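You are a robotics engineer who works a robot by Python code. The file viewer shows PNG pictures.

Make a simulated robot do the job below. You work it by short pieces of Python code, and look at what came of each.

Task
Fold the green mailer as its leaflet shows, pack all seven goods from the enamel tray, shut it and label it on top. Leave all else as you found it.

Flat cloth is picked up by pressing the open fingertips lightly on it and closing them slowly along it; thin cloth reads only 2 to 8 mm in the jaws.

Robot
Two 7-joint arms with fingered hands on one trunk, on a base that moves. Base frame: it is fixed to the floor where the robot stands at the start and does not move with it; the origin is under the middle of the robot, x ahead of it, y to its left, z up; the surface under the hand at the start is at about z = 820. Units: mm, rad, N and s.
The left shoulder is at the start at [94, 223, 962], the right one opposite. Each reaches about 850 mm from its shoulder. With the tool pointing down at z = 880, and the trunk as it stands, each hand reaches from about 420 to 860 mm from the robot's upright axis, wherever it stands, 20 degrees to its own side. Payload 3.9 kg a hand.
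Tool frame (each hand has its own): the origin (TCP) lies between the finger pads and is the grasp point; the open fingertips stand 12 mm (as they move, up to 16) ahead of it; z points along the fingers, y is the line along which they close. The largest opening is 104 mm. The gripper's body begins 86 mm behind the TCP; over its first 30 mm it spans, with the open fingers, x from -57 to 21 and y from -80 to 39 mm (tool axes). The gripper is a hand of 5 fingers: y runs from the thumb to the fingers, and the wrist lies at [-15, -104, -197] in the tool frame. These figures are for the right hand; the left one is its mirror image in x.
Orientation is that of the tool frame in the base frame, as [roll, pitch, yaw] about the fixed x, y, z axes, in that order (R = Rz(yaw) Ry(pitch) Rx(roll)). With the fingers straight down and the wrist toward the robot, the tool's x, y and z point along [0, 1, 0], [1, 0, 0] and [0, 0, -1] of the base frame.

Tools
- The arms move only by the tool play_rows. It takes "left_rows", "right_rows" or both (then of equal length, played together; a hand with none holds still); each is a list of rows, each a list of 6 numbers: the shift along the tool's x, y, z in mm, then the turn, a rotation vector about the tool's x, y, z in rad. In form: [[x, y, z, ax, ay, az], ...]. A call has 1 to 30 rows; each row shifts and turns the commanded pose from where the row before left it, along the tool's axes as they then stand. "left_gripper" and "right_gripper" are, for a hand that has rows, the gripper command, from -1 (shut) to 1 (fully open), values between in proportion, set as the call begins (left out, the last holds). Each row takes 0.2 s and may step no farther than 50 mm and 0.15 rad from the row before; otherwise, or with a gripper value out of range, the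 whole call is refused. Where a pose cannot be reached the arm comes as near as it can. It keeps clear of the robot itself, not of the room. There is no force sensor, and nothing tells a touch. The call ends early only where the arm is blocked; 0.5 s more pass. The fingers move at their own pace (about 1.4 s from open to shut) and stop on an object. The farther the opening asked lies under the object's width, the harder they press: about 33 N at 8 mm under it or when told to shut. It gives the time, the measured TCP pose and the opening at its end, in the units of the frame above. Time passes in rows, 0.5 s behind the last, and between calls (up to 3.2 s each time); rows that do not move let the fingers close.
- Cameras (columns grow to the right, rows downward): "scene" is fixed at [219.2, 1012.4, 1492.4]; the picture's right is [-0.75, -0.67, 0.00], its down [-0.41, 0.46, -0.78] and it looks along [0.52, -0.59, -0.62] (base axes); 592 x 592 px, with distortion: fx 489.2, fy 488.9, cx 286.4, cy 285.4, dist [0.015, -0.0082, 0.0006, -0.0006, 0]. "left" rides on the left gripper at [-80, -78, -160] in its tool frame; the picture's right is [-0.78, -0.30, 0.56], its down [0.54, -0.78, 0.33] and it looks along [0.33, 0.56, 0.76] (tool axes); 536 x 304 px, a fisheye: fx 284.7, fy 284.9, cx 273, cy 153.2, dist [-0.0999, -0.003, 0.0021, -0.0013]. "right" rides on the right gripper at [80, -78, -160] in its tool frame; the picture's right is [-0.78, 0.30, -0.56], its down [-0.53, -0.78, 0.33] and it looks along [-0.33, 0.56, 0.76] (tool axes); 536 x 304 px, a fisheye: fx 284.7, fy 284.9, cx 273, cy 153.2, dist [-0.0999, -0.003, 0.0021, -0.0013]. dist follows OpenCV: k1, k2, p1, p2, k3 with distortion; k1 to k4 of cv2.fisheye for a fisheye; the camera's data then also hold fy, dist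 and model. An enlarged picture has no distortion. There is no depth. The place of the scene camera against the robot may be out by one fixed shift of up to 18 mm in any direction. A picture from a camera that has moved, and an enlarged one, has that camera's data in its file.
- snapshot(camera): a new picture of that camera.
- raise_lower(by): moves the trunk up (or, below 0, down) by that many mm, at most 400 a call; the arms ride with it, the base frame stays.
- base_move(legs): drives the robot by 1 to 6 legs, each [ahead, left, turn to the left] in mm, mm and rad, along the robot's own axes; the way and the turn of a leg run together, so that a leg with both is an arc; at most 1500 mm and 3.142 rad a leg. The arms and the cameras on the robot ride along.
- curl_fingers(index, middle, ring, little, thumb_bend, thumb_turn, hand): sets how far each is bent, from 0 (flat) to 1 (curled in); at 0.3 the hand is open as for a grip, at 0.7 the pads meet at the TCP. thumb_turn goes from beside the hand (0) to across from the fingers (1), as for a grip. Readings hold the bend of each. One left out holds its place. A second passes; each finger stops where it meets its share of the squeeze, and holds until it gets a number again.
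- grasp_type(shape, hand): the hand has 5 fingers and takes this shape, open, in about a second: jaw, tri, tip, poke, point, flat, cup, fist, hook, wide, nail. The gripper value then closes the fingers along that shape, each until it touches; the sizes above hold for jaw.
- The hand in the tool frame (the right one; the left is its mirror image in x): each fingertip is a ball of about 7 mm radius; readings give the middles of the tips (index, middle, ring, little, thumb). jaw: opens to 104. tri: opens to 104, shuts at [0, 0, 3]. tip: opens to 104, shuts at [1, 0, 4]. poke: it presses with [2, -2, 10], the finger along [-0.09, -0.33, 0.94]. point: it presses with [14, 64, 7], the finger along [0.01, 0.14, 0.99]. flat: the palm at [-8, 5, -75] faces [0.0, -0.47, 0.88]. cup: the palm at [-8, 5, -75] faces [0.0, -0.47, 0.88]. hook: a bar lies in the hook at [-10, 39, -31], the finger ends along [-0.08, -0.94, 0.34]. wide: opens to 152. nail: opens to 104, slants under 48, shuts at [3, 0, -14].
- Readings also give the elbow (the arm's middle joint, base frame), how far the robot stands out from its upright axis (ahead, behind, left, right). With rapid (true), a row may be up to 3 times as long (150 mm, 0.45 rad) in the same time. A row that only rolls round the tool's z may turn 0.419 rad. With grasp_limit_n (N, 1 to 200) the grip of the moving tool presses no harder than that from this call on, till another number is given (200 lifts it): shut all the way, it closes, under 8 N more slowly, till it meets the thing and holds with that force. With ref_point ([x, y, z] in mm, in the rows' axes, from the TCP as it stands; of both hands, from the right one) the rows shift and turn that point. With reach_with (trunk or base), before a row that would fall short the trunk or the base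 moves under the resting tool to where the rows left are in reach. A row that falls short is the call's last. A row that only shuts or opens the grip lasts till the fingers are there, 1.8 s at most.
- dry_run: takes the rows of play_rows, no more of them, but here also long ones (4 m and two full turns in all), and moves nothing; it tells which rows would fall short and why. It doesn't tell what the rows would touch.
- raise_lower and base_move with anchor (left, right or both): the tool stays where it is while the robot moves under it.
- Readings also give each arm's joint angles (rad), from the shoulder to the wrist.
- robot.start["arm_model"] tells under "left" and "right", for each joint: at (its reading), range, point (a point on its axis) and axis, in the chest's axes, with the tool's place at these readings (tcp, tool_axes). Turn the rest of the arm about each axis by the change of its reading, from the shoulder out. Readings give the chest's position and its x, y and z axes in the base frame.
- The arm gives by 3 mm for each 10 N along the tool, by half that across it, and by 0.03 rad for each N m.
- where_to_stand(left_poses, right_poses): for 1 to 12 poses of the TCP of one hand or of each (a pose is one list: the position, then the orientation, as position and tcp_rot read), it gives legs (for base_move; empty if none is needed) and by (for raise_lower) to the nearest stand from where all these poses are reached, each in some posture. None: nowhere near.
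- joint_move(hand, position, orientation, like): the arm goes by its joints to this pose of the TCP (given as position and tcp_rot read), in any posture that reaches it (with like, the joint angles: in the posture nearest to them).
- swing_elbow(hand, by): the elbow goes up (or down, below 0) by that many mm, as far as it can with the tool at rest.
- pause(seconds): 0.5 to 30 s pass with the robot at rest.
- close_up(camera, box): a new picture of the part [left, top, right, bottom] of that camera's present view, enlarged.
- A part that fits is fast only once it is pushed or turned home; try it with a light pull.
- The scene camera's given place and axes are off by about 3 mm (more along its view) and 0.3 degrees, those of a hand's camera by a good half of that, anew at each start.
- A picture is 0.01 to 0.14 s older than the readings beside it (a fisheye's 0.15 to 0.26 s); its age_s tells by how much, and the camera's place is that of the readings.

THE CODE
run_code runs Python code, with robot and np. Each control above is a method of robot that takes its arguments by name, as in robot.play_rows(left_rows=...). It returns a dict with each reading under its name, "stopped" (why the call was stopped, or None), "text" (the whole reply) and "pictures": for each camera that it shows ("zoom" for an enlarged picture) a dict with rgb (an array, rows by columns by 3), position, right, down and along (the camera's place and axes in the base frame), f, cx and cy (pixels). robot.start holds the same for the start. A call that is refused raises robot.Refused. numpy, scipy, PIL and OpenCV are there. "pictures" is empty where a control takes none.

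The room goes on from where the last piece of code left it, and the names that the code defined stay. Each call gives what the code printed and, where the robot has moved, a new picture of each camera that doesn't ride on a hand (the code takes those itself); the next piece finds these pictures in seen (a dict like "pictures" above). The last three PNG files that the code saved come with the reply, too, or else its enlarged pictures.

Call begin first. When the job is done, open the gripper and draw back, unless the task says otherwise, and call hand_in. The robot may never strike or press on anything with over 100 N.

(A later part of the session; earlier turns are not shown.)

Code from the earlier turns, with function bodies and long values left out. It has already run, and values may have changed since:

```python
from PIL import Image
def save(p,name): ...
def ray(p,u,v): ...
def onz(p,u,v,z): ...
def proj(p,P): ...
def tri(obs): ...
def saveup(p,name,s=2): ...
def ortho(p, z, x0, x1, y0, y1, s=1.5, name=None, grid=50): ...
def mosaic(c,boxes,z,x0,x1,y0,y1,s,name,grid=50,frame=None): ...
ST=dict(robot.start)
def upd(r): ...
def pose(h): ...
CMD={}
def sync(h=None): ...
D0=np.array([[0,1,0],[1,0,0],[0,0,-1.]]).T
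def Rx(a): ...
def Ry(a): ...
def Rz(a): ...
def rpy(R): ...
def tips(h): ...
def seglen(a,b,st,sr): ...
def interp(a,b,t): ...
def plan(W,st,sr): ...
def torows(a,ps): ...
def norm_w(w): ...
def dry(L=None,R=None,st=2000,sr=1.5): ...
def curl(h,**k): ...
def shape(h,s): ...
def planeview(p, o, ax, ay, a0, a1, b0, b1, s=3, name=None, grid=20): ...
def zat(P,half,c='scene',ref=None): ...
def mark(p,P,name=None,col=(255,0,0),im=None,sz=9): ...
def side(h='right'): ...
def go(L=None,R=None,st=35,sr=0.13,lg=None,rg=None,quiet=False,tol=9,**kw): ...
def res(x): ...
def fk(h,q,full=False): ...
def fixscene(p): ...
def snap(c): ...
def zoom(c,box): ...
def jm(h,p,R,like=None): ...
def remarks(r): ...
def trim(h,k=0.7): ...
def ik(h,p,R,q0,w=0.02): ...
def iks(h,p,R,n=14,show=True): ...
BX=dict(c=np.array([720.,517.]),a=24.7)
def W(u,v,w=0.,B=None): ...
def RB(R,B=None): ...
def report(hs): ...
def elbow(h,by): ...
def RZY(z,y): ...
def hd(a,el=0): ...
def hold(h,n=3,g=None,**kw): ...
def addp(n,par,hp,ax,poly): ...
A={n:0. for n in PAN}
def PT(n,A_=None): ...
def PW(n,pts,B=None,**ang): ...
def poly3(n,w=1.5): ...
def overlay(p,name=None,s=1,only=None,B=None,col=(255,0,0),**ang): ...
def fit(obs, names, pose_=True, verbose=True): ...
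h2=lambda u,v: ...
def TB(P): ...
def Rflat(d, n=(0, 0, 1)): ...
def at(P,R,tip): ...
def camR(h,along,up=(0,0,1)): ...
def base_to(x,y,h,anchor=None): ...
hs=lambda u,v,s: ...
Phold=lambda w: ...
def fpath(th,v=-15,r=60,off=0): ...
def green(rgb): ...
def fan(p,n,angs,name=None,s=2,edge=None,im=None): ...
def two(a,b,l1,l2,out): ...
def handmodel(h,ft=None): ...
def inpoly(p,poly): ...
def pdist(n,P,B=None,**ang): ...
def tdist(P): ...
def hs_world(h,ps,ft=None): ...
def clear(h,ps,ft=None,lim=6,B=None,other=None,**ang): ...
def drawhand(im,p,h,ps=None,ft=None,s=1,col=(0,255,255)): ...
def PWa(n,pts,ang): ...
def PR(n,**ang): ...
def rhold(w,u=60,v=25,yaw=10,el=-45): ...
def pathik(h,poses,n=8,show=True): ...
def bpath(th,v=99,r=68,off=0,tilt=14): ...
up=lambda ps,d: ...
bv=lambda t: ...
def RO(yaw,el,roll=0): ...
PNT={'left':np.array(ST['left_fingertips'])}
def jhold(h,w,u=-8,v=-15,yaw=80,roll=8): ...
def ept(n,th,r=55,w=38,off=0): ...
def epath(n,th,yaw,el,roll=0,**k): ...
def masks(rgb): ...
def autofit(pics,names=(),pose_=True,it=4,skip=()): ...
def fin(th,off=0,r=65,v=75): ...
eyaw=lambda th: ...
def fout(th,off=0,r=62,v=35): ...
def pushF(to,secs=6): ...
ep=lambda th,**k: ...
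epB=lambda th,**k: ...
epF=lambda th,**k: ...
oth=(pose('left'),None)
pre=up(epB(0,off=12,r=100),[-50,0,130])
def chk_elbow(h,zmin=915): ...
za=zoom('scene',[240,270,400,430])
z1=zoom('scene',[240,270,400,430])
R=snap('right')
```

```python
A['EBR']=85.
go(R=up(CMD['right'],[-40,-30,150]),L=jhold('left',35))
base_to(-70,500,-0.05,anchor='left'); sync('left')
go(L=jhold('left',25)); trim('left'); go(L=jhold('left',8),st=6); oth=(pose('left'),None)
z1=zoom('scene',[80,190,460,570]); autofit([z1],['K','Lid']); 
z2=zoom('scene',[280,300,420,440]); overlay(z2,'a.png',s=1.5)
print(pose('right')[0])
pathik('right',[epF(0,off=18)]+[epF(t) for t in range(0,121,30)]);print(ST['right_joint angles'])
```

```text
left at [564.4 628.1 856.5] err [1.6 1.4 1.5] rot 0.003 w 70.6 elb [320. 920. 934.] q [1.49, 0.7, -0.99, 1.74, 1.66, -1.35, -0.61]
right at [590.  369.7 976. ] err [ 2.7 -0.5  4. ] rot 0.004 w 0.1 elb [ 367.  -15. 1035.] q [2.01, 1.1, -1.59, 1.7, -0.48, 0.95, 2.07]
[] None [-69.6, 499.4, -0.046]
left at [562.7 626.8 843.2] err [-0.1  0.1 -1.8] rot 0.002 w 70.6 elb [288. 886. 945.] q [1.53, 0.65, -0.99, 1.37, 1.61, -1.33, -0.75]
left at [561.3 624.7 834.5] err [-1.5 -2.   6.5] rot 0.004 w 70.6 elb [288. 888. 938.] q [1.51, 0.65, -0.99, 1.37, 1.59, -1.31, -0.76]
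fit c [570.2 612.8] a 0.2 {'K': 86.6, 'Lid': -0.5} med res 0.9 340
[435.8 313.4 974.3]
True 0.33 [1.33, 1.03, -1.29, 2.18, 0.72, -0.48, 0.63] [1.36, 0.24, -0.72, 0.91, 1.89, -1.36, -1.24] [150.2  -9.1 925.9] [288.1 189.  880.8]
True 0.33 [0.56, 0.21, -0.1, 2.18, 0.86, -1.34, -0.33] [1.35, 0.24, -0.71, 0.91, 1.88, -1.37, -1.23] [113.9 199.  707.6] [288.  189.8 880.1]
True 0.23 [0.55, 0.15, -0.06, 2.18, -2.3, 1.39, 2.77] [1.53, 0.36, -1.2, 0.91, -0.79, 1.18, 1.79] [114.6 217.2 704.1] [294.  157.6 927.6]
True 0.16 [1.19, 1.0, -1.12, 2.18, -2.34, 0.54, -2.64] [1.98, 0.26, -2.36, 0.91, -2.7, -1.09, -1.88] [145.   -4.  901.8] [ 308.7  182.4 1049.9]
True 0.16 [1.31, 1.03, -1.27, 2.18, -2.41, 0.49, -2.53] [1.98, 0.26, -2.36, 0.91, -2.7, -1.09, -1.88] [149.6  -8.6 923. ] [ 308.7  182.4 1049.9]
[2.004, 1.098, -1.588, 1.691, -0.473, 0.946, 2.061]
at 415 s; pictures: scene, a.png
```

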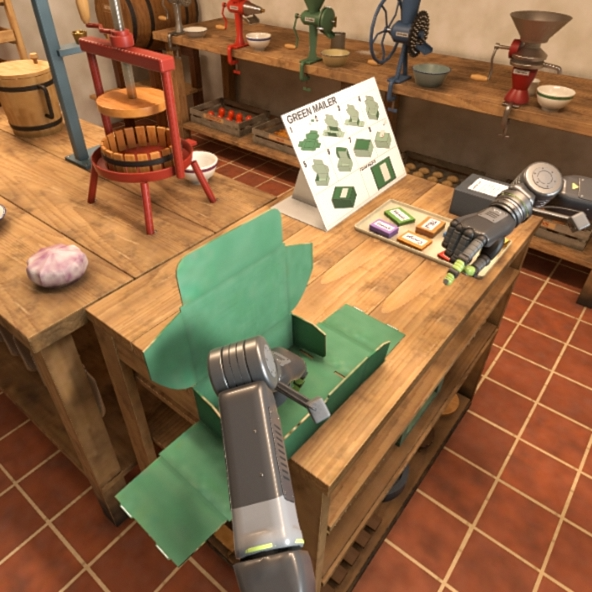

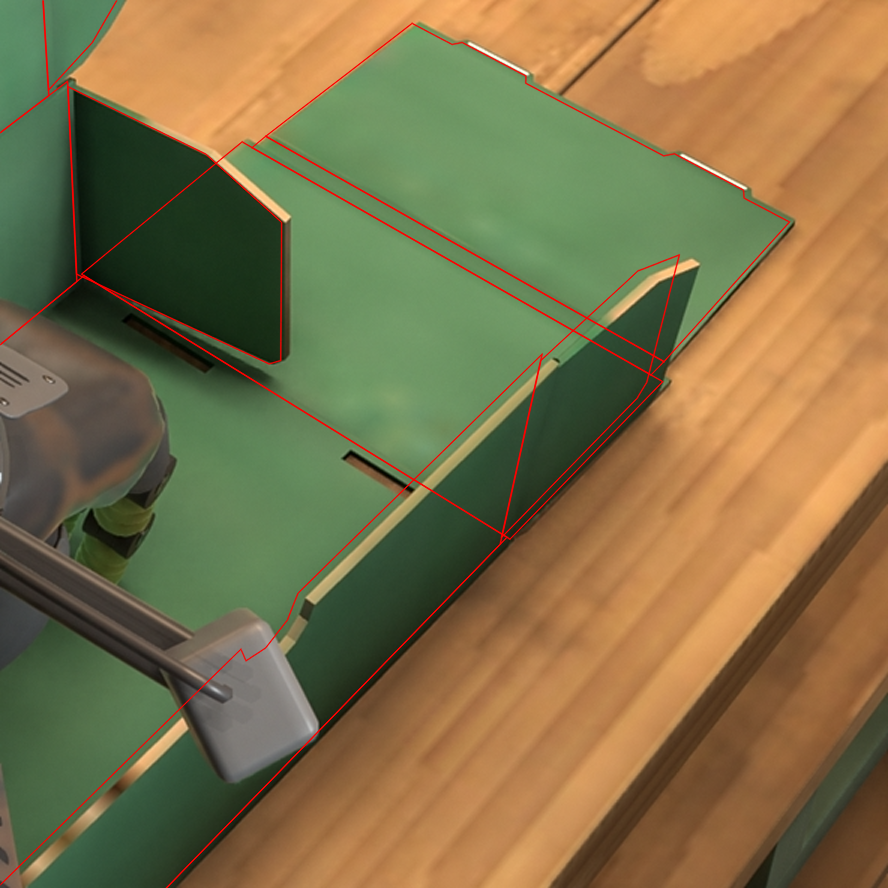

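```python
A['F']=84.
pre=up(epF(0,off=18),[-10,-20,110])
jm('right',*pre,like=[1.6,1.03,-1.29,2.18,0.72,-0.6,0.63]); print(ST['right_elbow'])
for th in(0,30,60,90,114): print(th,clear('right',epF(th),lim=8,EFR=th,other=oth))
r=dry(R=[epF(0,off=18)]+[epF(t) for t in range(0,121,20)])
if 'every row' in r['text']:
    go(R=epF(0,off=18)); trim('right')
    go(R=[epF(t) for t in range(0,51,10)],st=10); chk_elbow('right')
    go(R=[epF(t) for t in range(60,113,10)],st=10); report(['left'])
    upd(robot.pause(seconds=6))
    za=zoom('scene',[240,270,400,430])
    go(R=[epF(90),epF(70),epF(60,off=10)],st=12)
    z1=zoom('scene',[240,270,400,430]); R=snap('right')
    Image.fromarray(np.hstack([overlay(za,EFR=110),overlay(z1,EFR=85)])).save('a.png')
    overlay(R,'b.png',s=2,EFR=85);
```

```text
[] None
[428.  372.9 927.4] [1.904, 1.148, -1.56, 2.241, 1.136, -0.492, 0.576]
[133.1, -23.8, 1022.4]
0 EFR:idxT 0, EFR:idx2 3
30 EFR:idxT 0, EFR:idx2 5
60 EFR:idxT 1, EFR:idx2 6
90 EFR:idxT 1, EFR:idx2 7
114 EFR:idxT 1, EFR:idx2 8
every row is in reach
right fingertips at the last pose, as now bent (base frame): [[542.0, 519.0, 859.0], [565.0, 429.0, 871.0], [581.0, 424.0, 874.0], [593.0, 422.0, 877.0], [538.0, 477.0, 865.0]]
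right at [435.7 395.1 814.8] err [-1.2  1.  -2.9] rot 0.004 w 0.1 elb [152. -11. 954.] q [1.49, 1.05, -1.49, 2.19, 0.59, -0.42, 0.81]
right at [525.3 400.1 826.7] err [ 1.1 -0.1  2.4] rot 0.010 w 95.8 elb [ 253.  105. 1114.] q [2.24, 0.53, -2.55, 1.49, 0.75, 0.69, 0.99]
right at [558.8 452.9 829.5] err [ 0.1 -1.7  3.4] rot 0.010 w 95.8 elb [ 301.  161. 1040.] q [1.96, 0.36, -2.2, 0.96, 0.27, 1.05, 1.33]
left at [562.7 627.5 836.7] err [-0.1  0.8  8.7] rot 0.014 w 72.1 elb [288. 892. 940.] q [1.52, 0.65, -1.0, 1.37, 1.59, -1.32, -0.76]
right at [528.5 400.1 827.3] err [-0.3  1.6  2.9] rot 0.007 w 0.0 elb [ 247.   76. 1067.] q [2.07, 0.65, -2.23, 1.42, 0.27, 0.67, 1.31]
at 433 s; pictures: scene, a.png, b.png
```

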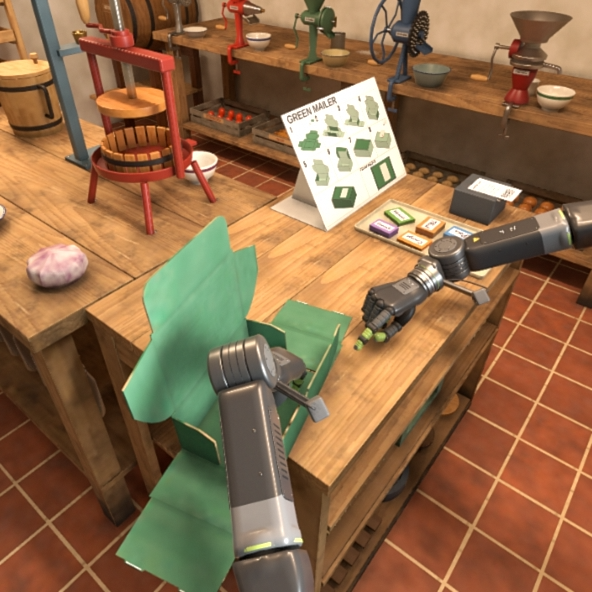

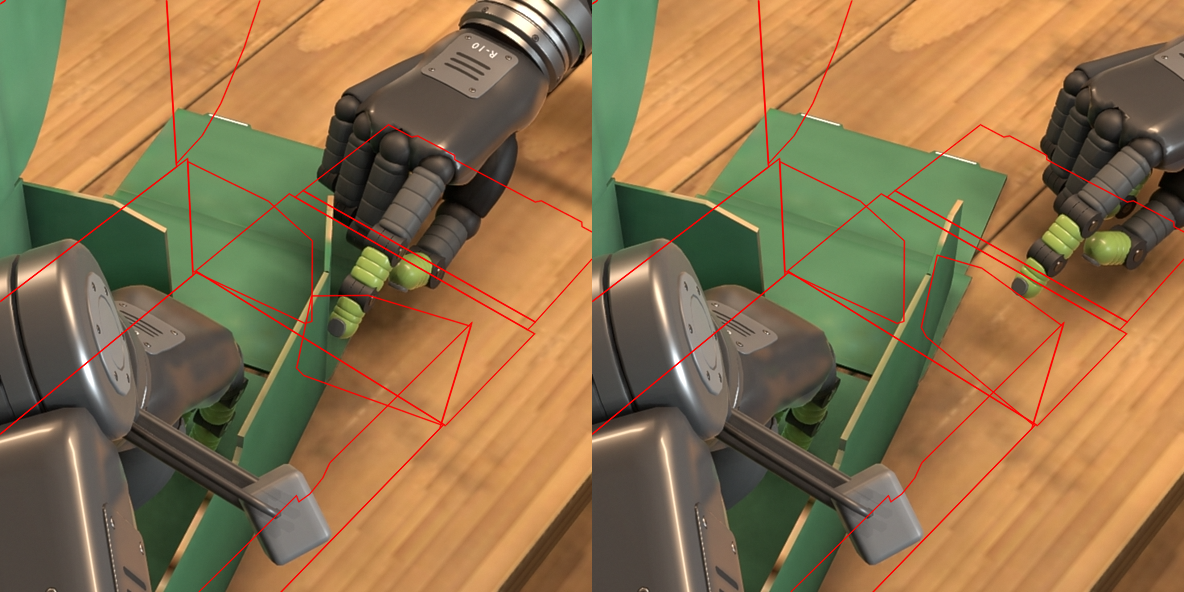

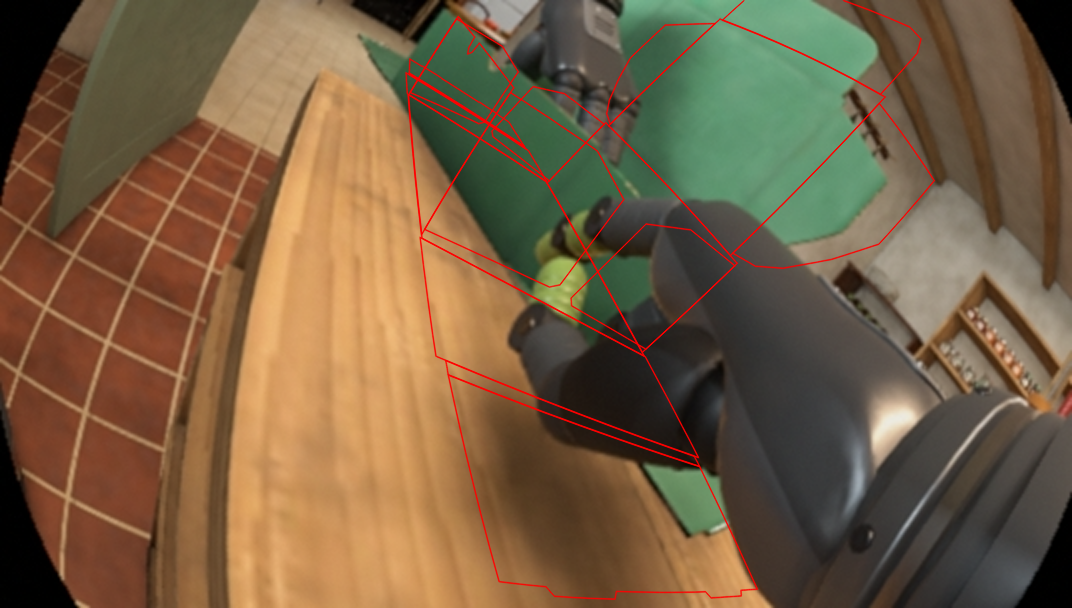

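```python
z1=zoom('scene',[80,190,482,592]); BX['a']=20.; BX['c']=np.array([578.,630.]); A['EFR']=15
autofit([z1],['K','Lid'],it=6); autofit([z1],['K','Lid'],it=4); overlay(z1,'a.png',s=1.8)
R=snap('right'); z=zat(PW('EFR',(-82,-150,0)),60,'right',R); save(z,'b.png')
print(TB(W(0,0)))
```

```text
fit c [588.6 648.6] a 17.7 {'K': 85.6, 'Lid': -0.4} med res 1.1 316
fit c [588.6 648.6] a 17.7 {'K': 85.6, 'Lid': -0.4} med res 1.1 316
[167.2 -38.2]
at 433 s; pictures: a.png, b.png
```

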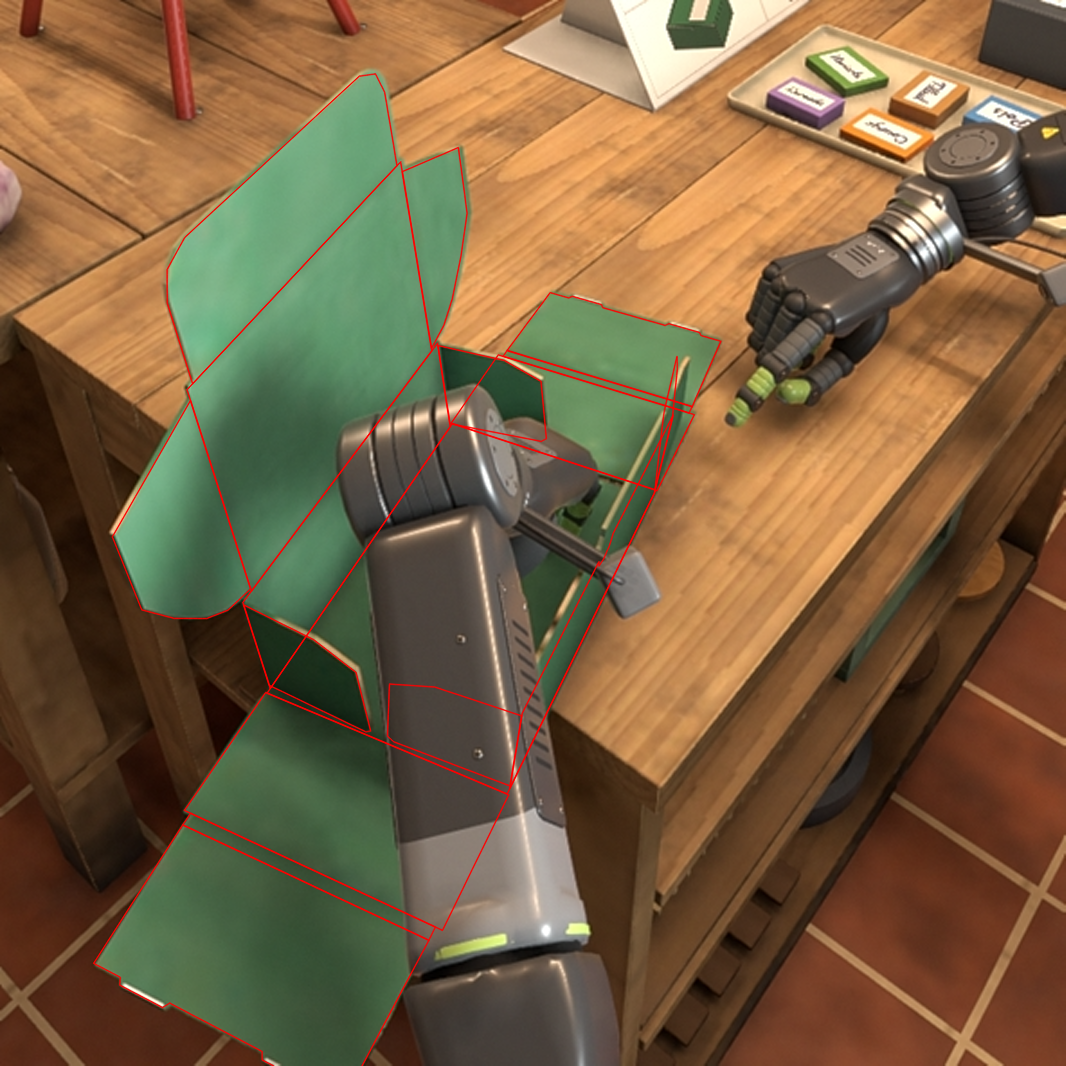

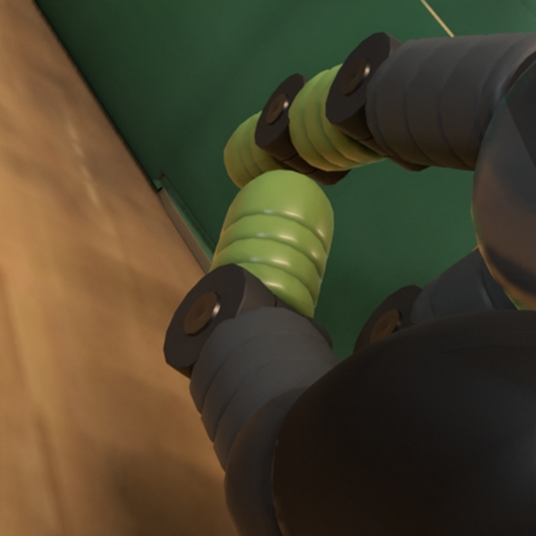

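```python
p,Rr=CMD['left']
go(L=(p+[0,0,30],Rr),st=10); go(L=[(p+[0,0,130],Rr),((430,760,1030),Rz(-20)@D0)])
z1=zoom('scene',[80,190,482,592]); autofit([z1],['K','Lid'])
# look at the ear from the right, over the side flap
Rv=RB(RO(115,-75)); pv=at(W(-60,-250,75),Rv,PNT['right'][0])
print(clear('right',pv,lim=15))
go(R=[up(CMD['right'],[0,-20,50]),pv]); chk_elbow('right')
R=snap('right'); overlay(R,'a.png',s=2)
z=zat(PW('EFR',(-90,-150,0)),55,'right',R); save(z,'b.png')
save(zoom('scene',[280,290,370,380]),'c.png')
```

```text
left at [563.8 627.4 860. ] err [1.  0.7 2. ] rot 0.003 w 70.2 elb [294. 888. 949.] q [1.55, 0.64, -0.98, 1.37, 1.61, -1.36, -0.74]
left at [ 428.4  760.2 1029.4] err [-1.6  0.2 -0.6] rot 0.004 w 70.2 elb [ 193.  993. 1030.] q [1.86, 1.09, -0.88, 1.91, 1.52, -1.7, 0.5]
fit c [587.6 648.5] a 17.5 {'K': 84.7, 'Lid': 0.4} med res 1.1 316

REMARK ['right hand out of reach, approached as far as the arm can: row 6 (row 6: the arm is stretched; short by 4.0 mm and 0.035 rad)']
STOPPED None
right at [585.3 372.2 878.6] err [-72.3  15.7  -0.3] rot 0.609 w 0.0 elb [ 314.  210. 1024.] q [1.89, 0.2, -2.13, 0.31, 0.04, 1.64, 1.41]
Traceback (most recent call last):
  File "code71", line 8, in <module>
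    go(R=[up(CMD['right'],[0,-20,50]),pv]); chk_elbow('right')
    ~~^^^^^^^^^^^^^^^^^^^^^^^^^^^^^^^^^^^^
  File "code11", line 21, in go
    raise RuntimeError('stopped')
RuntimeError: stopped
at 440 s; pictures: scene, 329_zoom.png
```

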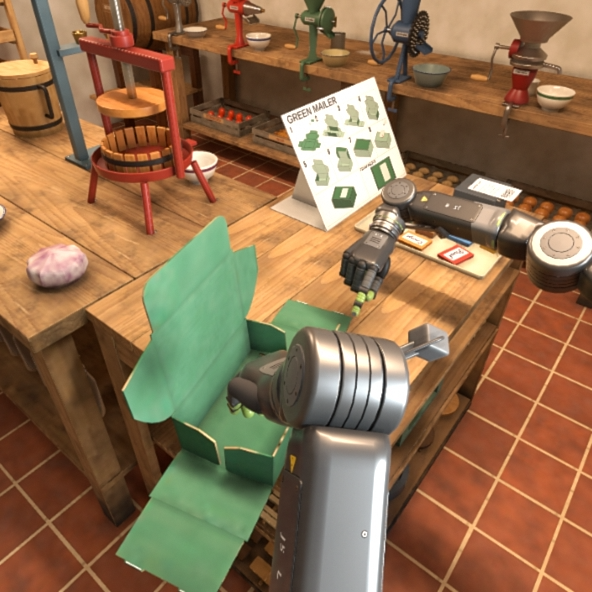

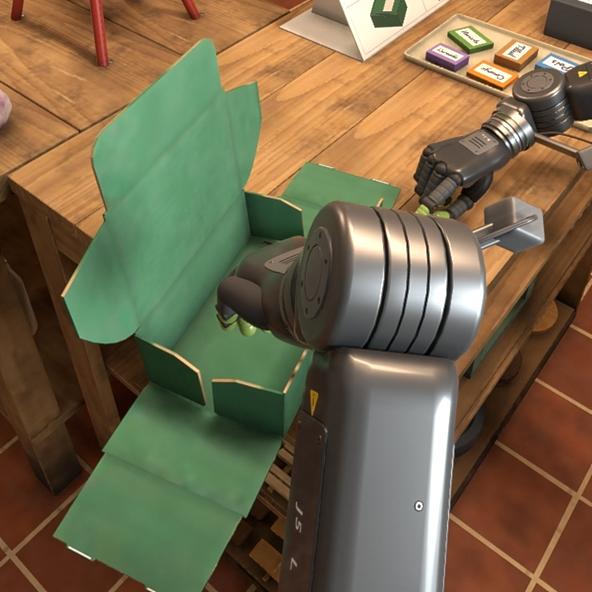

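```python
R=snap('right'); overlay(R,'a.png',s=2)
z=zat(PW('EFR',(-90,-150,0)),45,'right',R); save(z,'b.png')
```

```text
at 440 s; pictures: a.png, b.png
```

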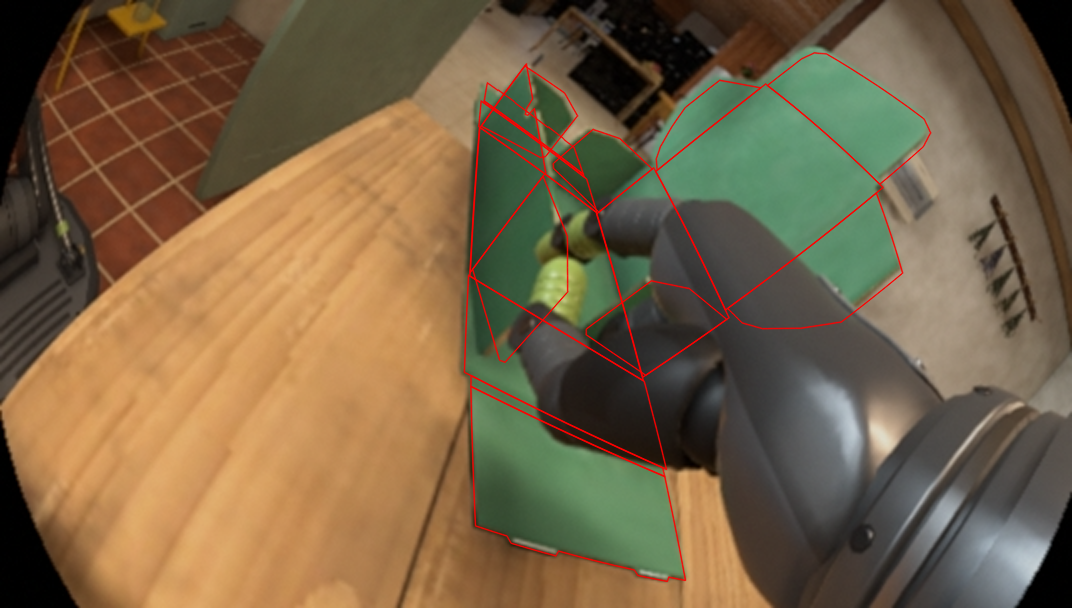

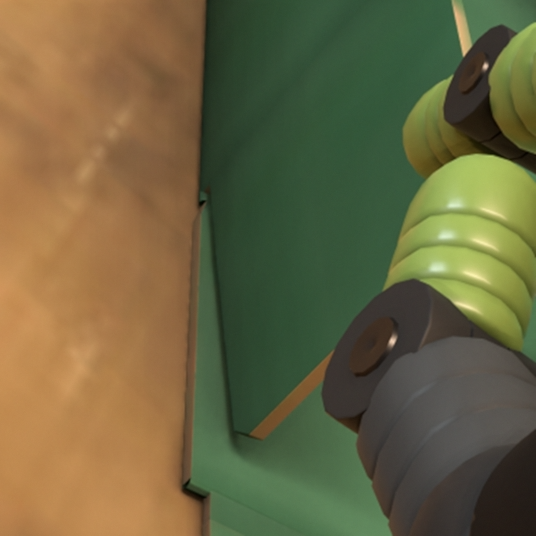

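```python
A['EFR']=10.
go(R=((480,280,980),RO(70,-70)))
def wallgrip(dz=0,v=-45,r=52): 
    return (PW('F',(-76.5-r,v,1.5))+[0,0,dz],RB(Ry(-(90-A['F']))@D0))
hold('left',2,-0.1)
print(clear('left',wallgrip(),lim=12))
dry(L=[wallgrip(90),wallgrip()])
go(L=[wallgrip(110),wallgrip(45)]); trim('left')
L=snap('left'); overlay(L,'a.png',s=2);
```

```text
right at [476.9 277.5 980.6] err [-3.1 -2.5  0.6] rot 0.004 w 0.0 elb [ 146.   10. 1125.] q [2.48, 0.95, -2.18, 1.54, -0.34, 0.94, 2.04]

every row is in reach
left fingertips at the last pose, as now bent (base frame): [[555.0, 584.0, 873.0], [549.0, 600.0, 873.0], [545.0, 615.0, 877.0], [541.0, 630.0, 889.0], [494.0, 571.0, 868.0]]
left at [522.2 579.4 918.1] err [-0.7 -1.5 -0.1] rot 0.004 w 46.1 elb [ 313.  847. 1056.] q [1.96, 0.5, -1.45, 1.79, 0.99, -1.74, 1.53]
at 447 s; pictures: scene, a.png
```

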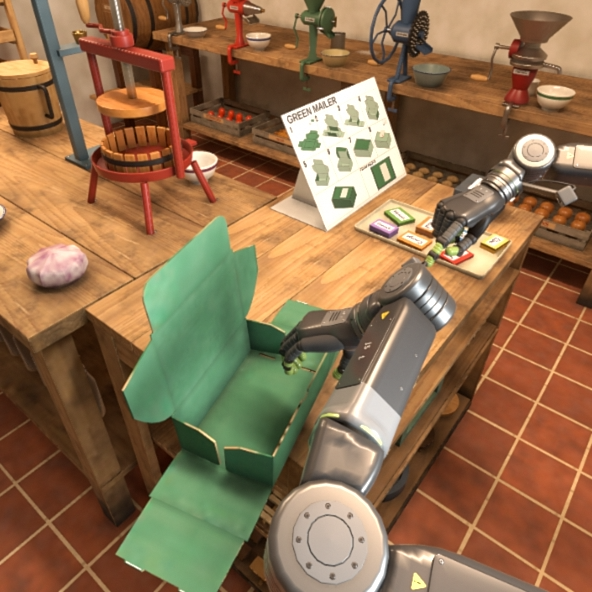

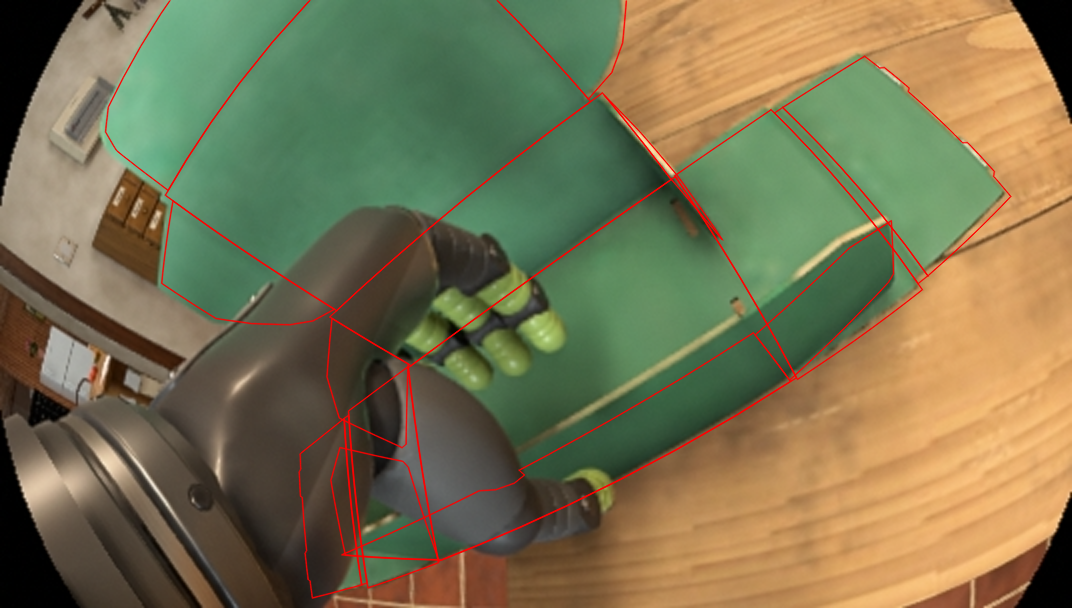

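```python
fit([(L,'F',(-154.5,-114.7,1.5),hs(738,316,2)),(L,'base',(71,-278.5,3),hs(861,54,2)),(L,'base',(-71,-278.5,3),hs(1004,191,2)),(L,'base',(-77.5,-196,3),hs(919,286,2)),(L,'K',(154,-114.7,1.5),hs(597,93,2))],['F'])
go(L=wallgrip(),st=12)
hold('left',7,-1,grasp_limit_n=30); report(['left']); print(ST['left_fingertips'])
def carry(h,B2,dz=0,st=8,sr=0.025,n=6):
    p,R=CMD[h]; loc=Rz(-BX['a'])@(p-np.r_[BX['c'],820.]); Rl=Rz(-BX['a'])@R; way=[]
    for t in np.linspace(0,1,n+1)[1:]:
        B=dict(c=BX['c']*(1-t)+np.array(B2['c'])*t,a=BX['a']*(1-t)+B2['a']*t); way.append((W(*loc,B=B)+[0,0,dz*t],RB(Rl,B)))
    go(**{h[0].upper():way},st=st,sr=sr); BX.update(c=np.array(B2['c'],float),a=B2['a'])
carry('left',dict(c=(585,570),a=2.3))
z1=zoom('scene',[80,180,460,560]); autofit([z1],['K','Lid']); overlay(z1,'a.png',s=1.6)
L=snap('left'); overlay(L,'b.png',s=2);
```

```text
{'c': array([588.5, 650.6]), 'a': np.float64(17.684282203571065)} {'F': 88.7} res [ 0.4 -0.2 -1.1 -0.3  1.2  0.7 -0.8 -0.1  0.5 -0.1]
left at [529.2 586.2 875.1] err [1.  2.1 1.6] rot 0.004 w 46.1 elb [ 314.  850. 1037.] q [1.89, 0.52, -1.49, 1.76, 0.99, -1.67, 1.52]
left at [529.5 585.7 875.2] err [1.3 1.6 1.7] rot 0.006 w 0.1 elb [ 314.  850. 1037.] q [1.89, 0.52, -1.49, 1.76, 0.99, -1.67, 1.52]
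[[-5.1, 7.7, 3.8], [13.2, 4.0, 3.2], [27.9, 1.9, -0.3], [43.6, 2.8, -12.7], [-1.3, -5.1, 2.1]]
left at [511.1 523.3 874.6] err [1.9 1.4 1.1] rot 0.007 w 0.1 elb [ 323.  828. 1033.] q [1.89, 0.44, -1.48, 1.77, 1.01, -1.57, 1.4]
fit c [573.2 585.3] a 16.8 {'K': 84.3, 'Lid': 0.2} med res 1.0 252
at 455 s; pictures: scene, a.png, b.png
```

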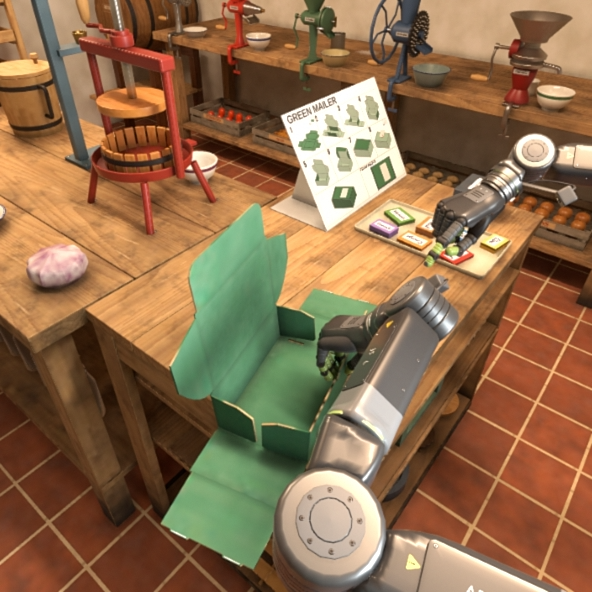

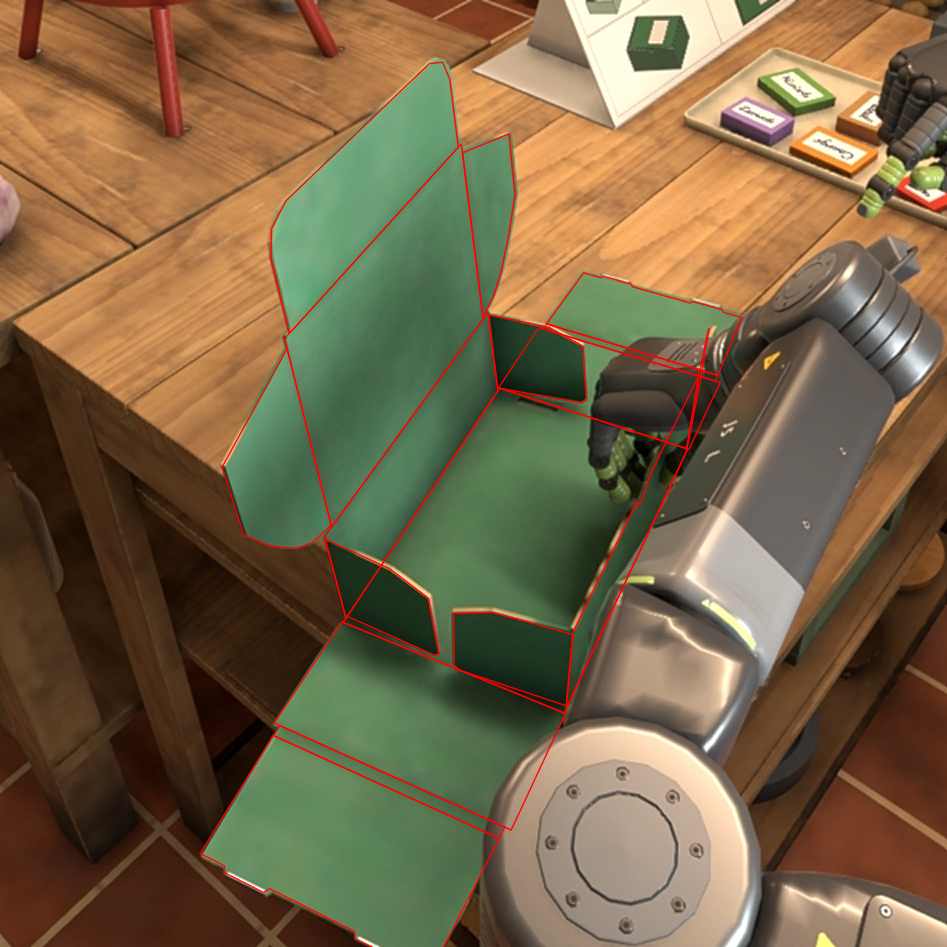

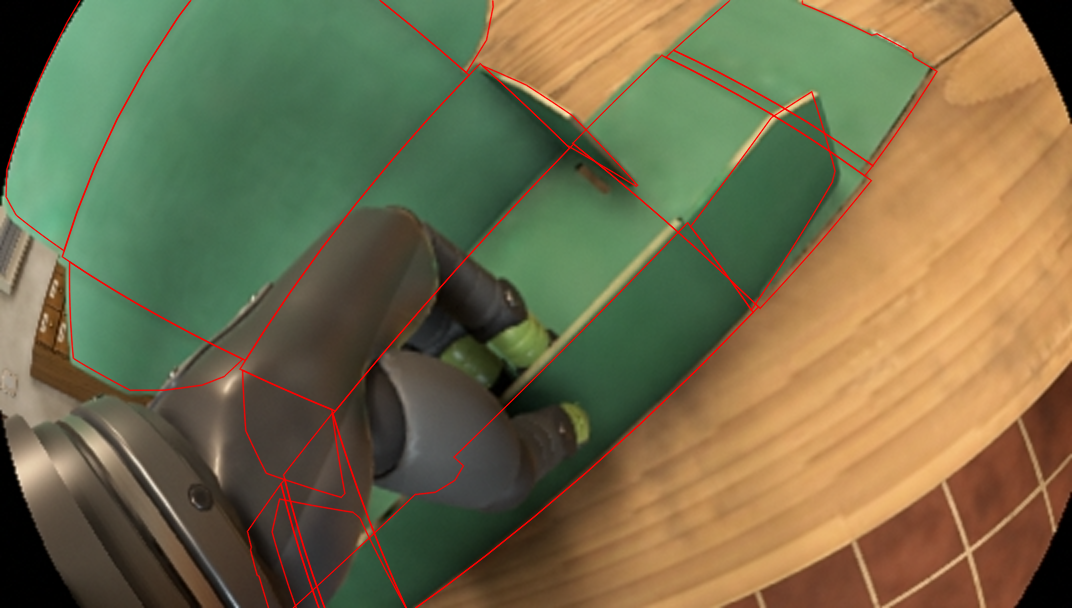

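```python
carry('left',dict(c=(585,570),a=2.3))
z1=zoom('scene',[80,180,460,560]); autofit([z1],['K','Lid']); print(ST['left_fingertips'])
```

```text
left at [508.5 524.6 875.2] err [ 1.3 -0.1  1.7] rot 0.009 w 0.1 elb [ 316.  850. 1029.] q [1.87, 0.52, -1.45, 1.81, 1.05, -1.42, 1.15]
fit c [584.9 568.6] a 1.4 {'K': 84.8, 'Lid': -0.2} med res 1.0 299
[[-4.7, 6.7, 3.6], [10.4, 4.5, 3.0], [27.5, 1.2, 0.3], [43.6, 2.8, -12.7], [-1.3, -5.1, 2.1]]
at 457 s; pictures: scene, 347_zoom.png
```

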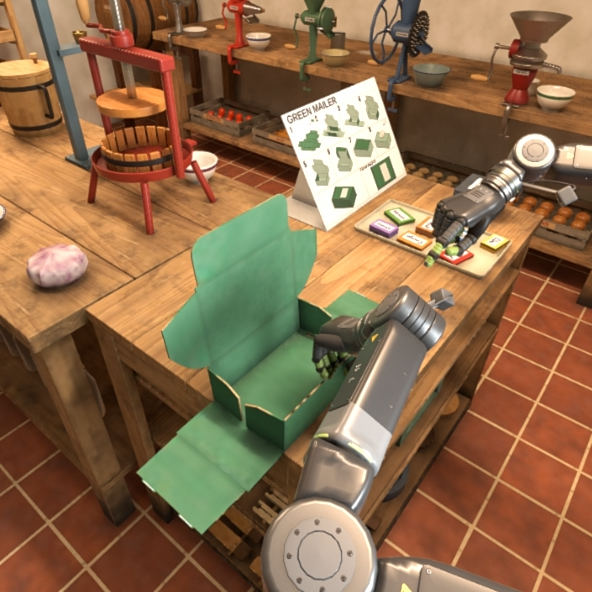

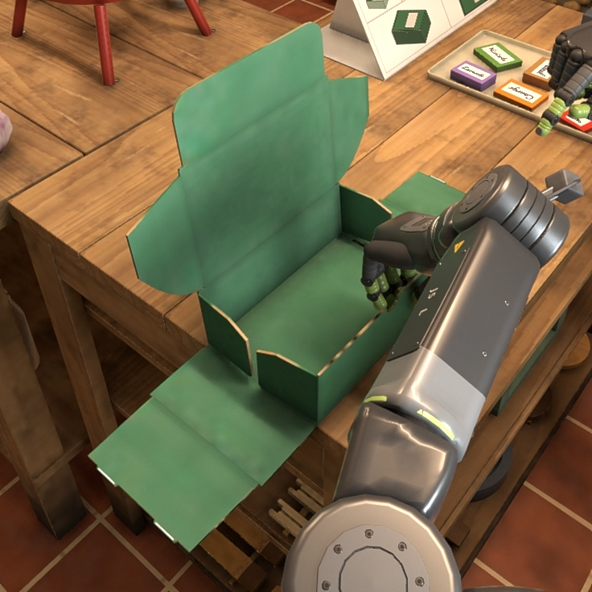

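```python
hold('left',5,0.1,grasp_limit_n=200)
go(L=up(CMD['left'],[0,0,90]),st=20)
hold('left',2,0.35)
def lh(w): return (W(-55,-18,w),RB(Ry(3)@Rz(-90)@D0))
A['F']=89.
print(clear('left',lh(13),lim=8))
go(L=[lh(130),lh(100)]); trim('left')
z1=zoom('scene',[80,180,460,560]); autofit([z1],['K','Lid'])
go(L=lh(25),st=20); trim('left'); go(L=lh(5),st=5); print(tips('left'))
L=snap('left'); overlay(L,'b.png',s=2);
z1=zoom('scene',[80,180,460,560]); autofit([z1],['K','Lid'])
oth=(pose('left'),None)
epF=lambda th,**k:epath('EFR',th,np.interp(th,[0,45,114],[-50,-70,-90]),-66,w=30,r=60,**k)
for th in(10,30,60,90,112): print(th,clear('right',epF(th),lim=10,EFR=th,other=oth))
pathik('right',[epF(0,off=18)]+[epF(t) for t in range(0,121,30)]);print(ST['right_joint angles'])
```

```text
left at [508.7 526.1 963.7] err [1.5 1.4 0.2] rot 0.007 w 56.3 elb [ 313.  841. 1074.] q [2.0, 0.49, -1.35, 1.72, 1.21, -1.52, 1.04]
base:midT -2, base:idxT -1, base:thT -1, base:ringT 2, F:th1 5, F:idx1 5, F:idx2 6, F:idxT 7, F:th2 7, table:midT 1, table:idxT 2, table:thT 2, table:ringT 5
left at [530.2 550.5 919. ] err [-0.2  1.3 -1. ] rot 0.008 w 69.2 elb [ 326.  827. 1009.] q [1.78, 0.45, -1.15, 1.16, 1.87, -1.5, -0.73]
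fit c [586.3 568.4] a 1.3 {'K': 87.5, 'Lid': -2.7} med res 0.9 313
left at [533.1 551.  846.9] err [1.4 1.9 1.9] rot 0.006 w 69.2 elb [321. 834. 969.] q [1.65, 0.47, -1.16, 1.21, 1.81, -1.41, -0.78]
STOPPED None
left at [531.6 548.9 834.9] err [-0.1 -0.2  9.9] rot 0.013 w 69.2 elb [320. 834. 965.] q [1.64, 0.47, -1.19, 1.21, 1.82, -1.38, -0.8]
Traceback (most recent call last):
  File "code76", line 10, in <module>
    go(L=lh(25),st=20); trim('left'); go(L=lh(5),st=5); print(tips('left'))
                                      ~~^^^^^^^^^^^^^^
  File "code11", line 21, in go
    raise RuntimeError('stopped')
RuntimeError: stopped
at 468 s; pictures: scene, 353_zoom.png
```

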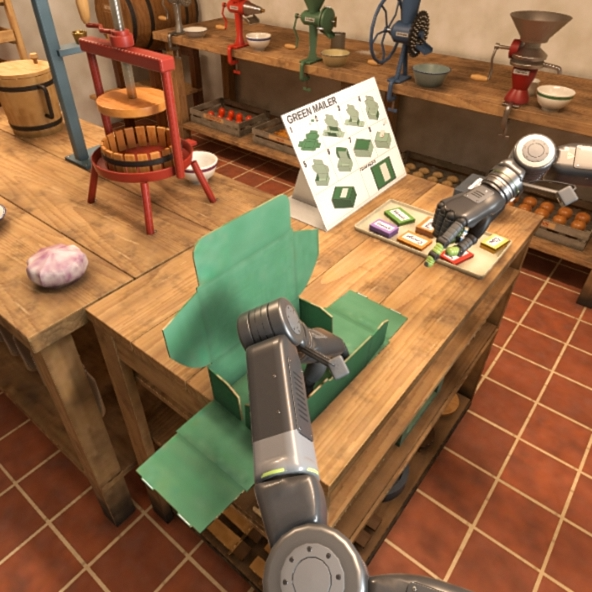

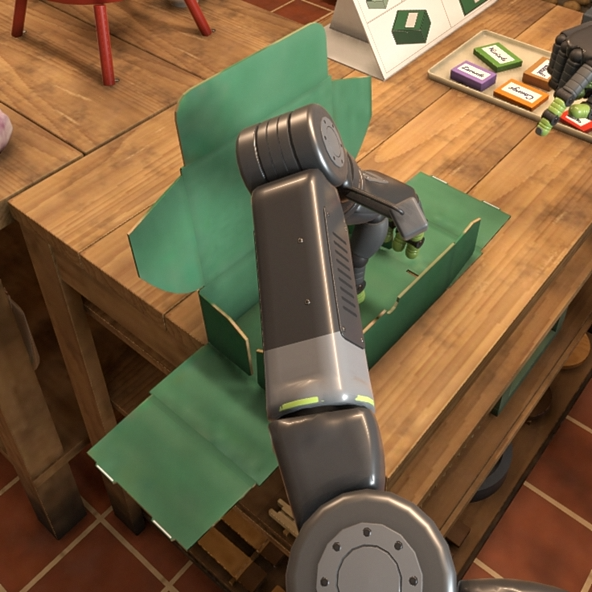

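```python
CMD['left']=lh(5)
def go(L=None,R=None,st=35,sr=0.13,lg=None,rg=None,quiet=False,tol=14,**kw):
    Wy={h:norm_w(w) for h,w in (('left',L),('right',R)) if w is not None}
    P=plan(Wy,st,sr); hs_=list(Wy); n=len(P[hs_[0]])
    for i in range(0,n,30):
        a=dict(kw)
        for h in hs_: a[h+'_rows']=torows(CMD[h],P[h][i:i+30])
        if i==0:
            if lg is not None:a['left_gripper']=lg
            if rg is not None:a['right_gripper']=rg
        r=upd(robot.play_rows(**a))
        for h in hs_: CMD[h]=P[h][i:i+30][-1]
        rm=remarks(r)
        if rm: print('REMARK',rm)
        short=any('reach' in x or 'short' in x for x in rm)
        bad=any(np.linalg.norm(pose(h)[0]-CMD[h][0])>tol for h in hs_)
        if r['stopped'] or short or bad:
            print('STOPPED',r['stopped'],short,bad); report(hs_)
            if r['stopped'] or short:
                for h in hs_: sync(h)
            raise RuntimeError('stopped')
    if not quiet: report(hs_)
    return r
L=snap('left'); overlay(L,'b.png',s=2);
z1=zoom('scene',[80,180,460,560]); autofit([z1],['K','Lid'])
oth=(pose('left'),None)
epF=lambda th,**k:epath('EFR',th,np.interp(th,[0,45,114],[-50,-70,-90]),-66,w=30,r=60,**k)
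for th in(10,30,60,90,112): print(th,clear('right',epF(th),lim=10,EFR=th,other=oth))
pathik('right',[epF(0,off=18)]+[epF(t) for t in range(0,121,30)]);print(ST['right_joint angles'])
```

```text
fit c [586.2 568.2] a 1.2 {'K': 86.9, 'Lid': -2.0} med res 1.1 344
10 EFR:idxT -0, EFR:idx2 3
30 EFR:idxT -0, EFR:idx2 4
60 EFR:idxT 0, EFR:idx2 5
90 EFR:idxT 0, EFR:idx2 6
112 EFR:idxT 0, EFR:idx2 5, HAND idxT-ring2 19
True 0.45 [0.73, 0.27, 0.01, 1.98, 1.04, -1.56, -0.46] [1.52, 0.23, -0.81, 0.65, 1.88, -1.49, -1.34] [159.5 175.5 737.6] [304.7 195.3 927.9]
True 0.20 [0.75, 0.51, -0.18, 1.98, -1.97, 1.33, 2.8] [1.66, 0.3, -1.32, 0.65, -0.78, 1.35, 1.71] [148.2 107.2 765. ] [306.4 176.3 963.5]
True 0.07 [2.4, 0.9, -2.5, 1.98, 0.51, 0.07, 1.21] [1.68, 0.31, -1.41, 0.65, -0.69, 1.33, 1.69] [ 168.8   12.4 1111.1] [306.8 174.8 970.6]
True 0.00 [2.43, -0.4, 2.57, 1.97, 2.05, 1.5, 0.68] [1.92, -0.25, 2.24, 0.65, 1.96, 1.73, 1.17] [ 256.3  374.8 1172.8] [ 317.6  320.2 1032.3]
False 0.00 [-0.78, 2.22, 0.69, 1.98, -0.01, 0.06, 1.71] [-1.15, 2.57, 1.09, 1.28, -0.09, 0.66, 1.46] [ 166.8    7.8 1102.7] [ 267.5   92.8 1048.7]
[2.489, 0.946, -2.182, 1.538, -0.344, 0.939, 2.046]
at 468 s; pictures: b.png
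```

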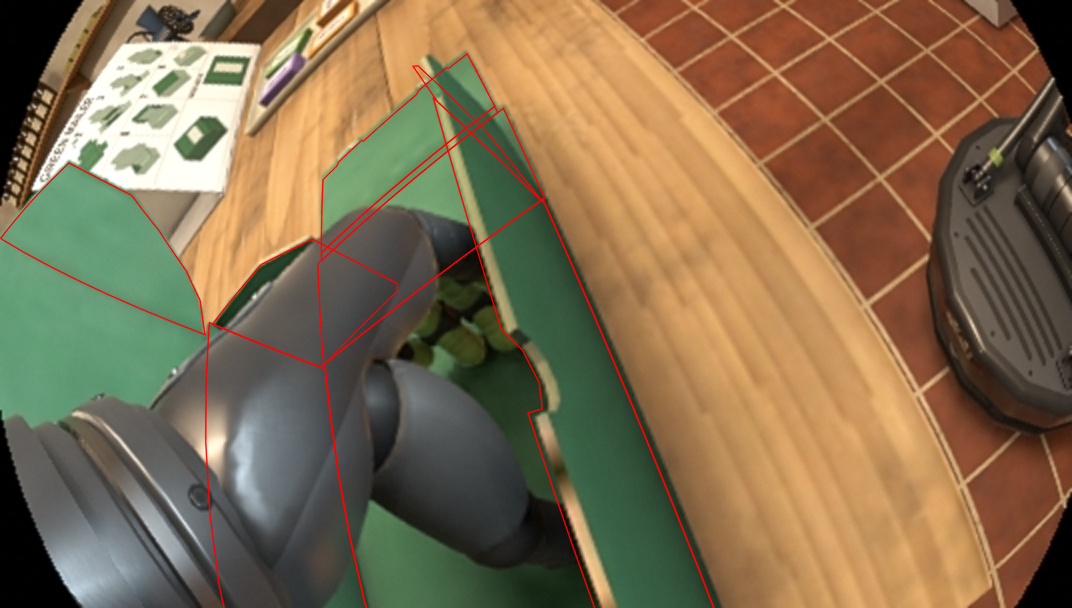

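```python
A['F']=86.; A['EFR']=8.
pre=up(epF(8,off=18),[-10,-10,100])
jm('right',*pre,like=[1.3,0.8,-0.6,2.0,1.3,-1.3,0.0]); print(ST['right_elbow'])
go(R=epF(8,off=18)); trim('right')
go(R=[epF(t) for t in range(5,46,8)],st=6); report(['left'])
L=snap('left'); overlay(L,'b.png',s=2,EFR=45);
z1=zoom('scene',[270,260,430,420]); overlay(z1,'a.png',s=1.3,EFR=45);
```

```text
[] None
[461.7 321.8 922.6] [1.47, 1.052, -0.963, 1.925, 1.733, -0.873, -0.23]
[152.0, -11.2, 959.7]
right at [470.9 333.7 825.9] err [-1.2  1.3  2.8] rot 0.008 w 0.0 elb [146.  -2. 921.] q [1.27, 1.02, -1.02, 1.9, 1.64, -0.71, -0.35]
right at [543.6 343.5 824.1] err [ 0.9 -0.9 -2.8] rot 0.004 w 0.0 elb [226.  61. 908.] q [1.36, 0.71, -0.95, 1.35, 1.97, -1.06, -0.93]
left at [532.4 547.5 833.1] err [ 0.7 -1.6  8.1] rot 0.010 w 67.0 elb [320. 836. 965.] q [1.64, 0.47, -1.19, 1.21, 1.82, -1.38, -0.8]
at 477 s; pictures: scene, b.png, a.png
```

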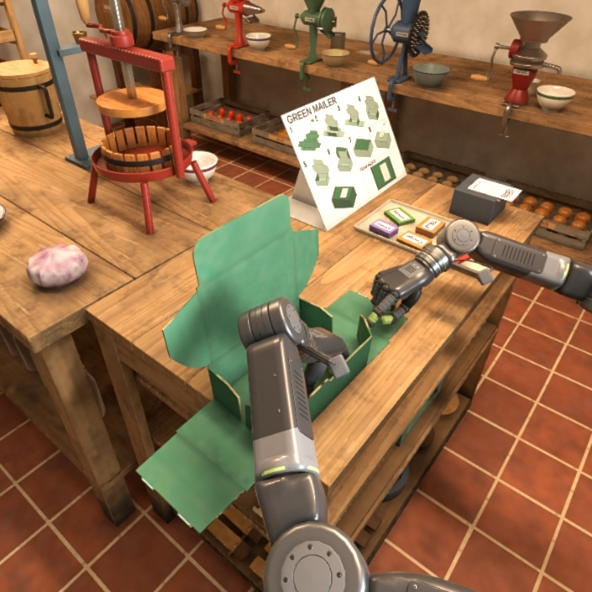

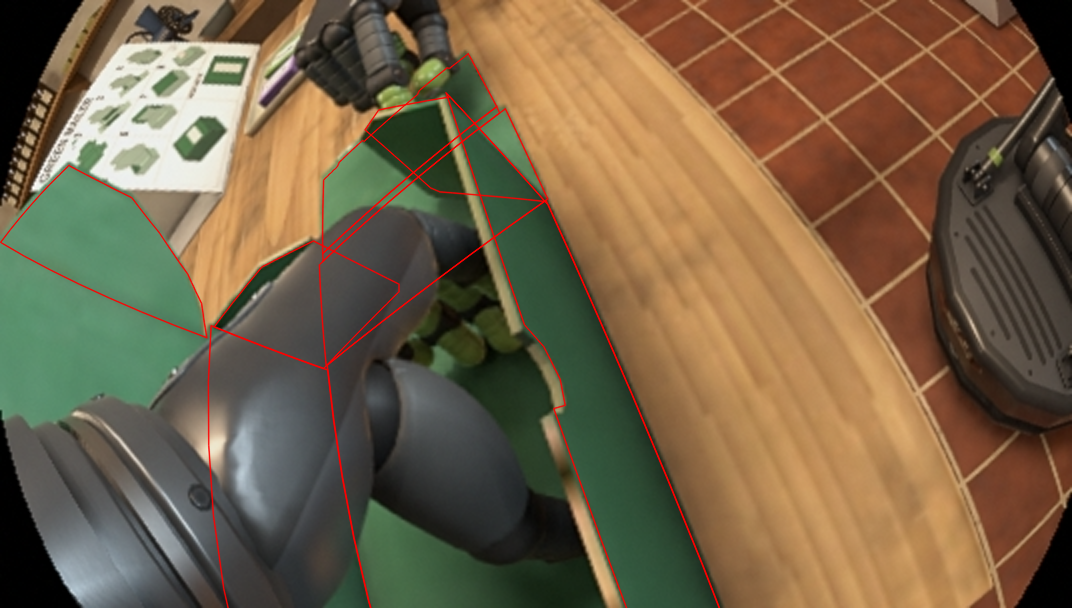

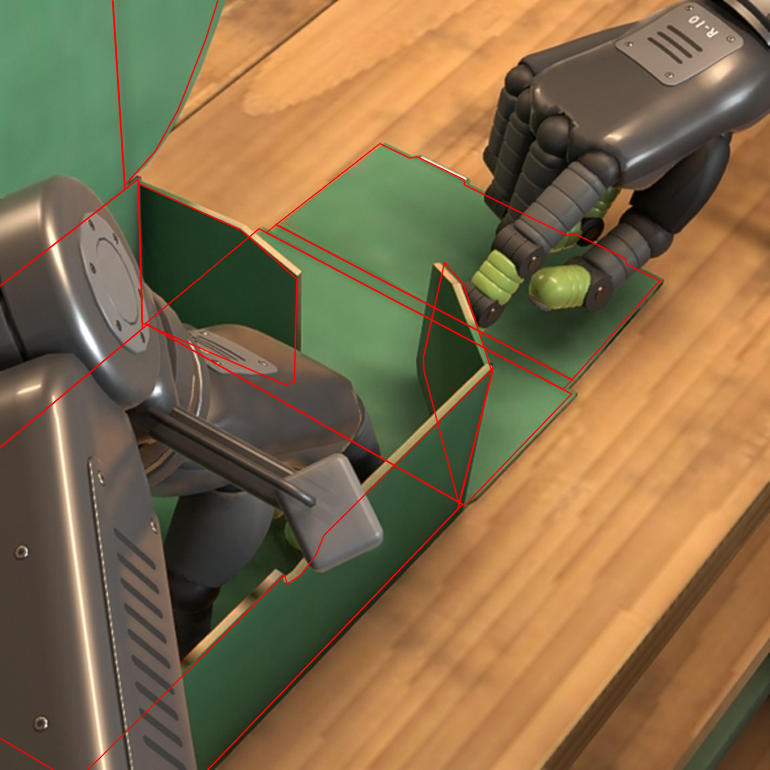

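```python
go(R=[epF(t) for t in range(52,111,8)]+[epF(110)],st=8); report(['left'])
upd(robot.pause(seconds=6))
za=zoom('scene',[260,260,420,420])
go(R=[epF(90),epF(70),epF(60,off=10)],st=12)
z1=zoom('scene',[260,260,420,420]); R=snap('right')
Image.fromarray(np.hstack([overlay(za,EFR=110),overlay(z1,EFR=85)])).save('a.png')
overlay(R,'b.png',s=2,EFR=85);
```

```text
right at [584.9 406.9 825.8] err [ 1.1 -0.6 -2.7] rot 0.005 w 0.0 elb [302. 184. 936.] q [1.54, 0.29, -0.95, 0.68, 2.03, -1.44, -1.35]
left at [532.4 547.8 833.1] err [ 0.7 -1.3  8.1] rot 0.010 w 66.9 elb [320. 836. 965.] q [1.64, 0.47, -1.19, 1.21, 1.82, -1.38, -0.8]
right at [554.7 346.8 824.1] err [ 1.2  0.  -3.3] rot 0.005 w 96.0 elb [240.  82. 910.] q [1.4, 0.64, -0.95, 1.22, 2.0, -1.16, -1.03]
at 488 s; pictures: scene, a.png, b.png
```

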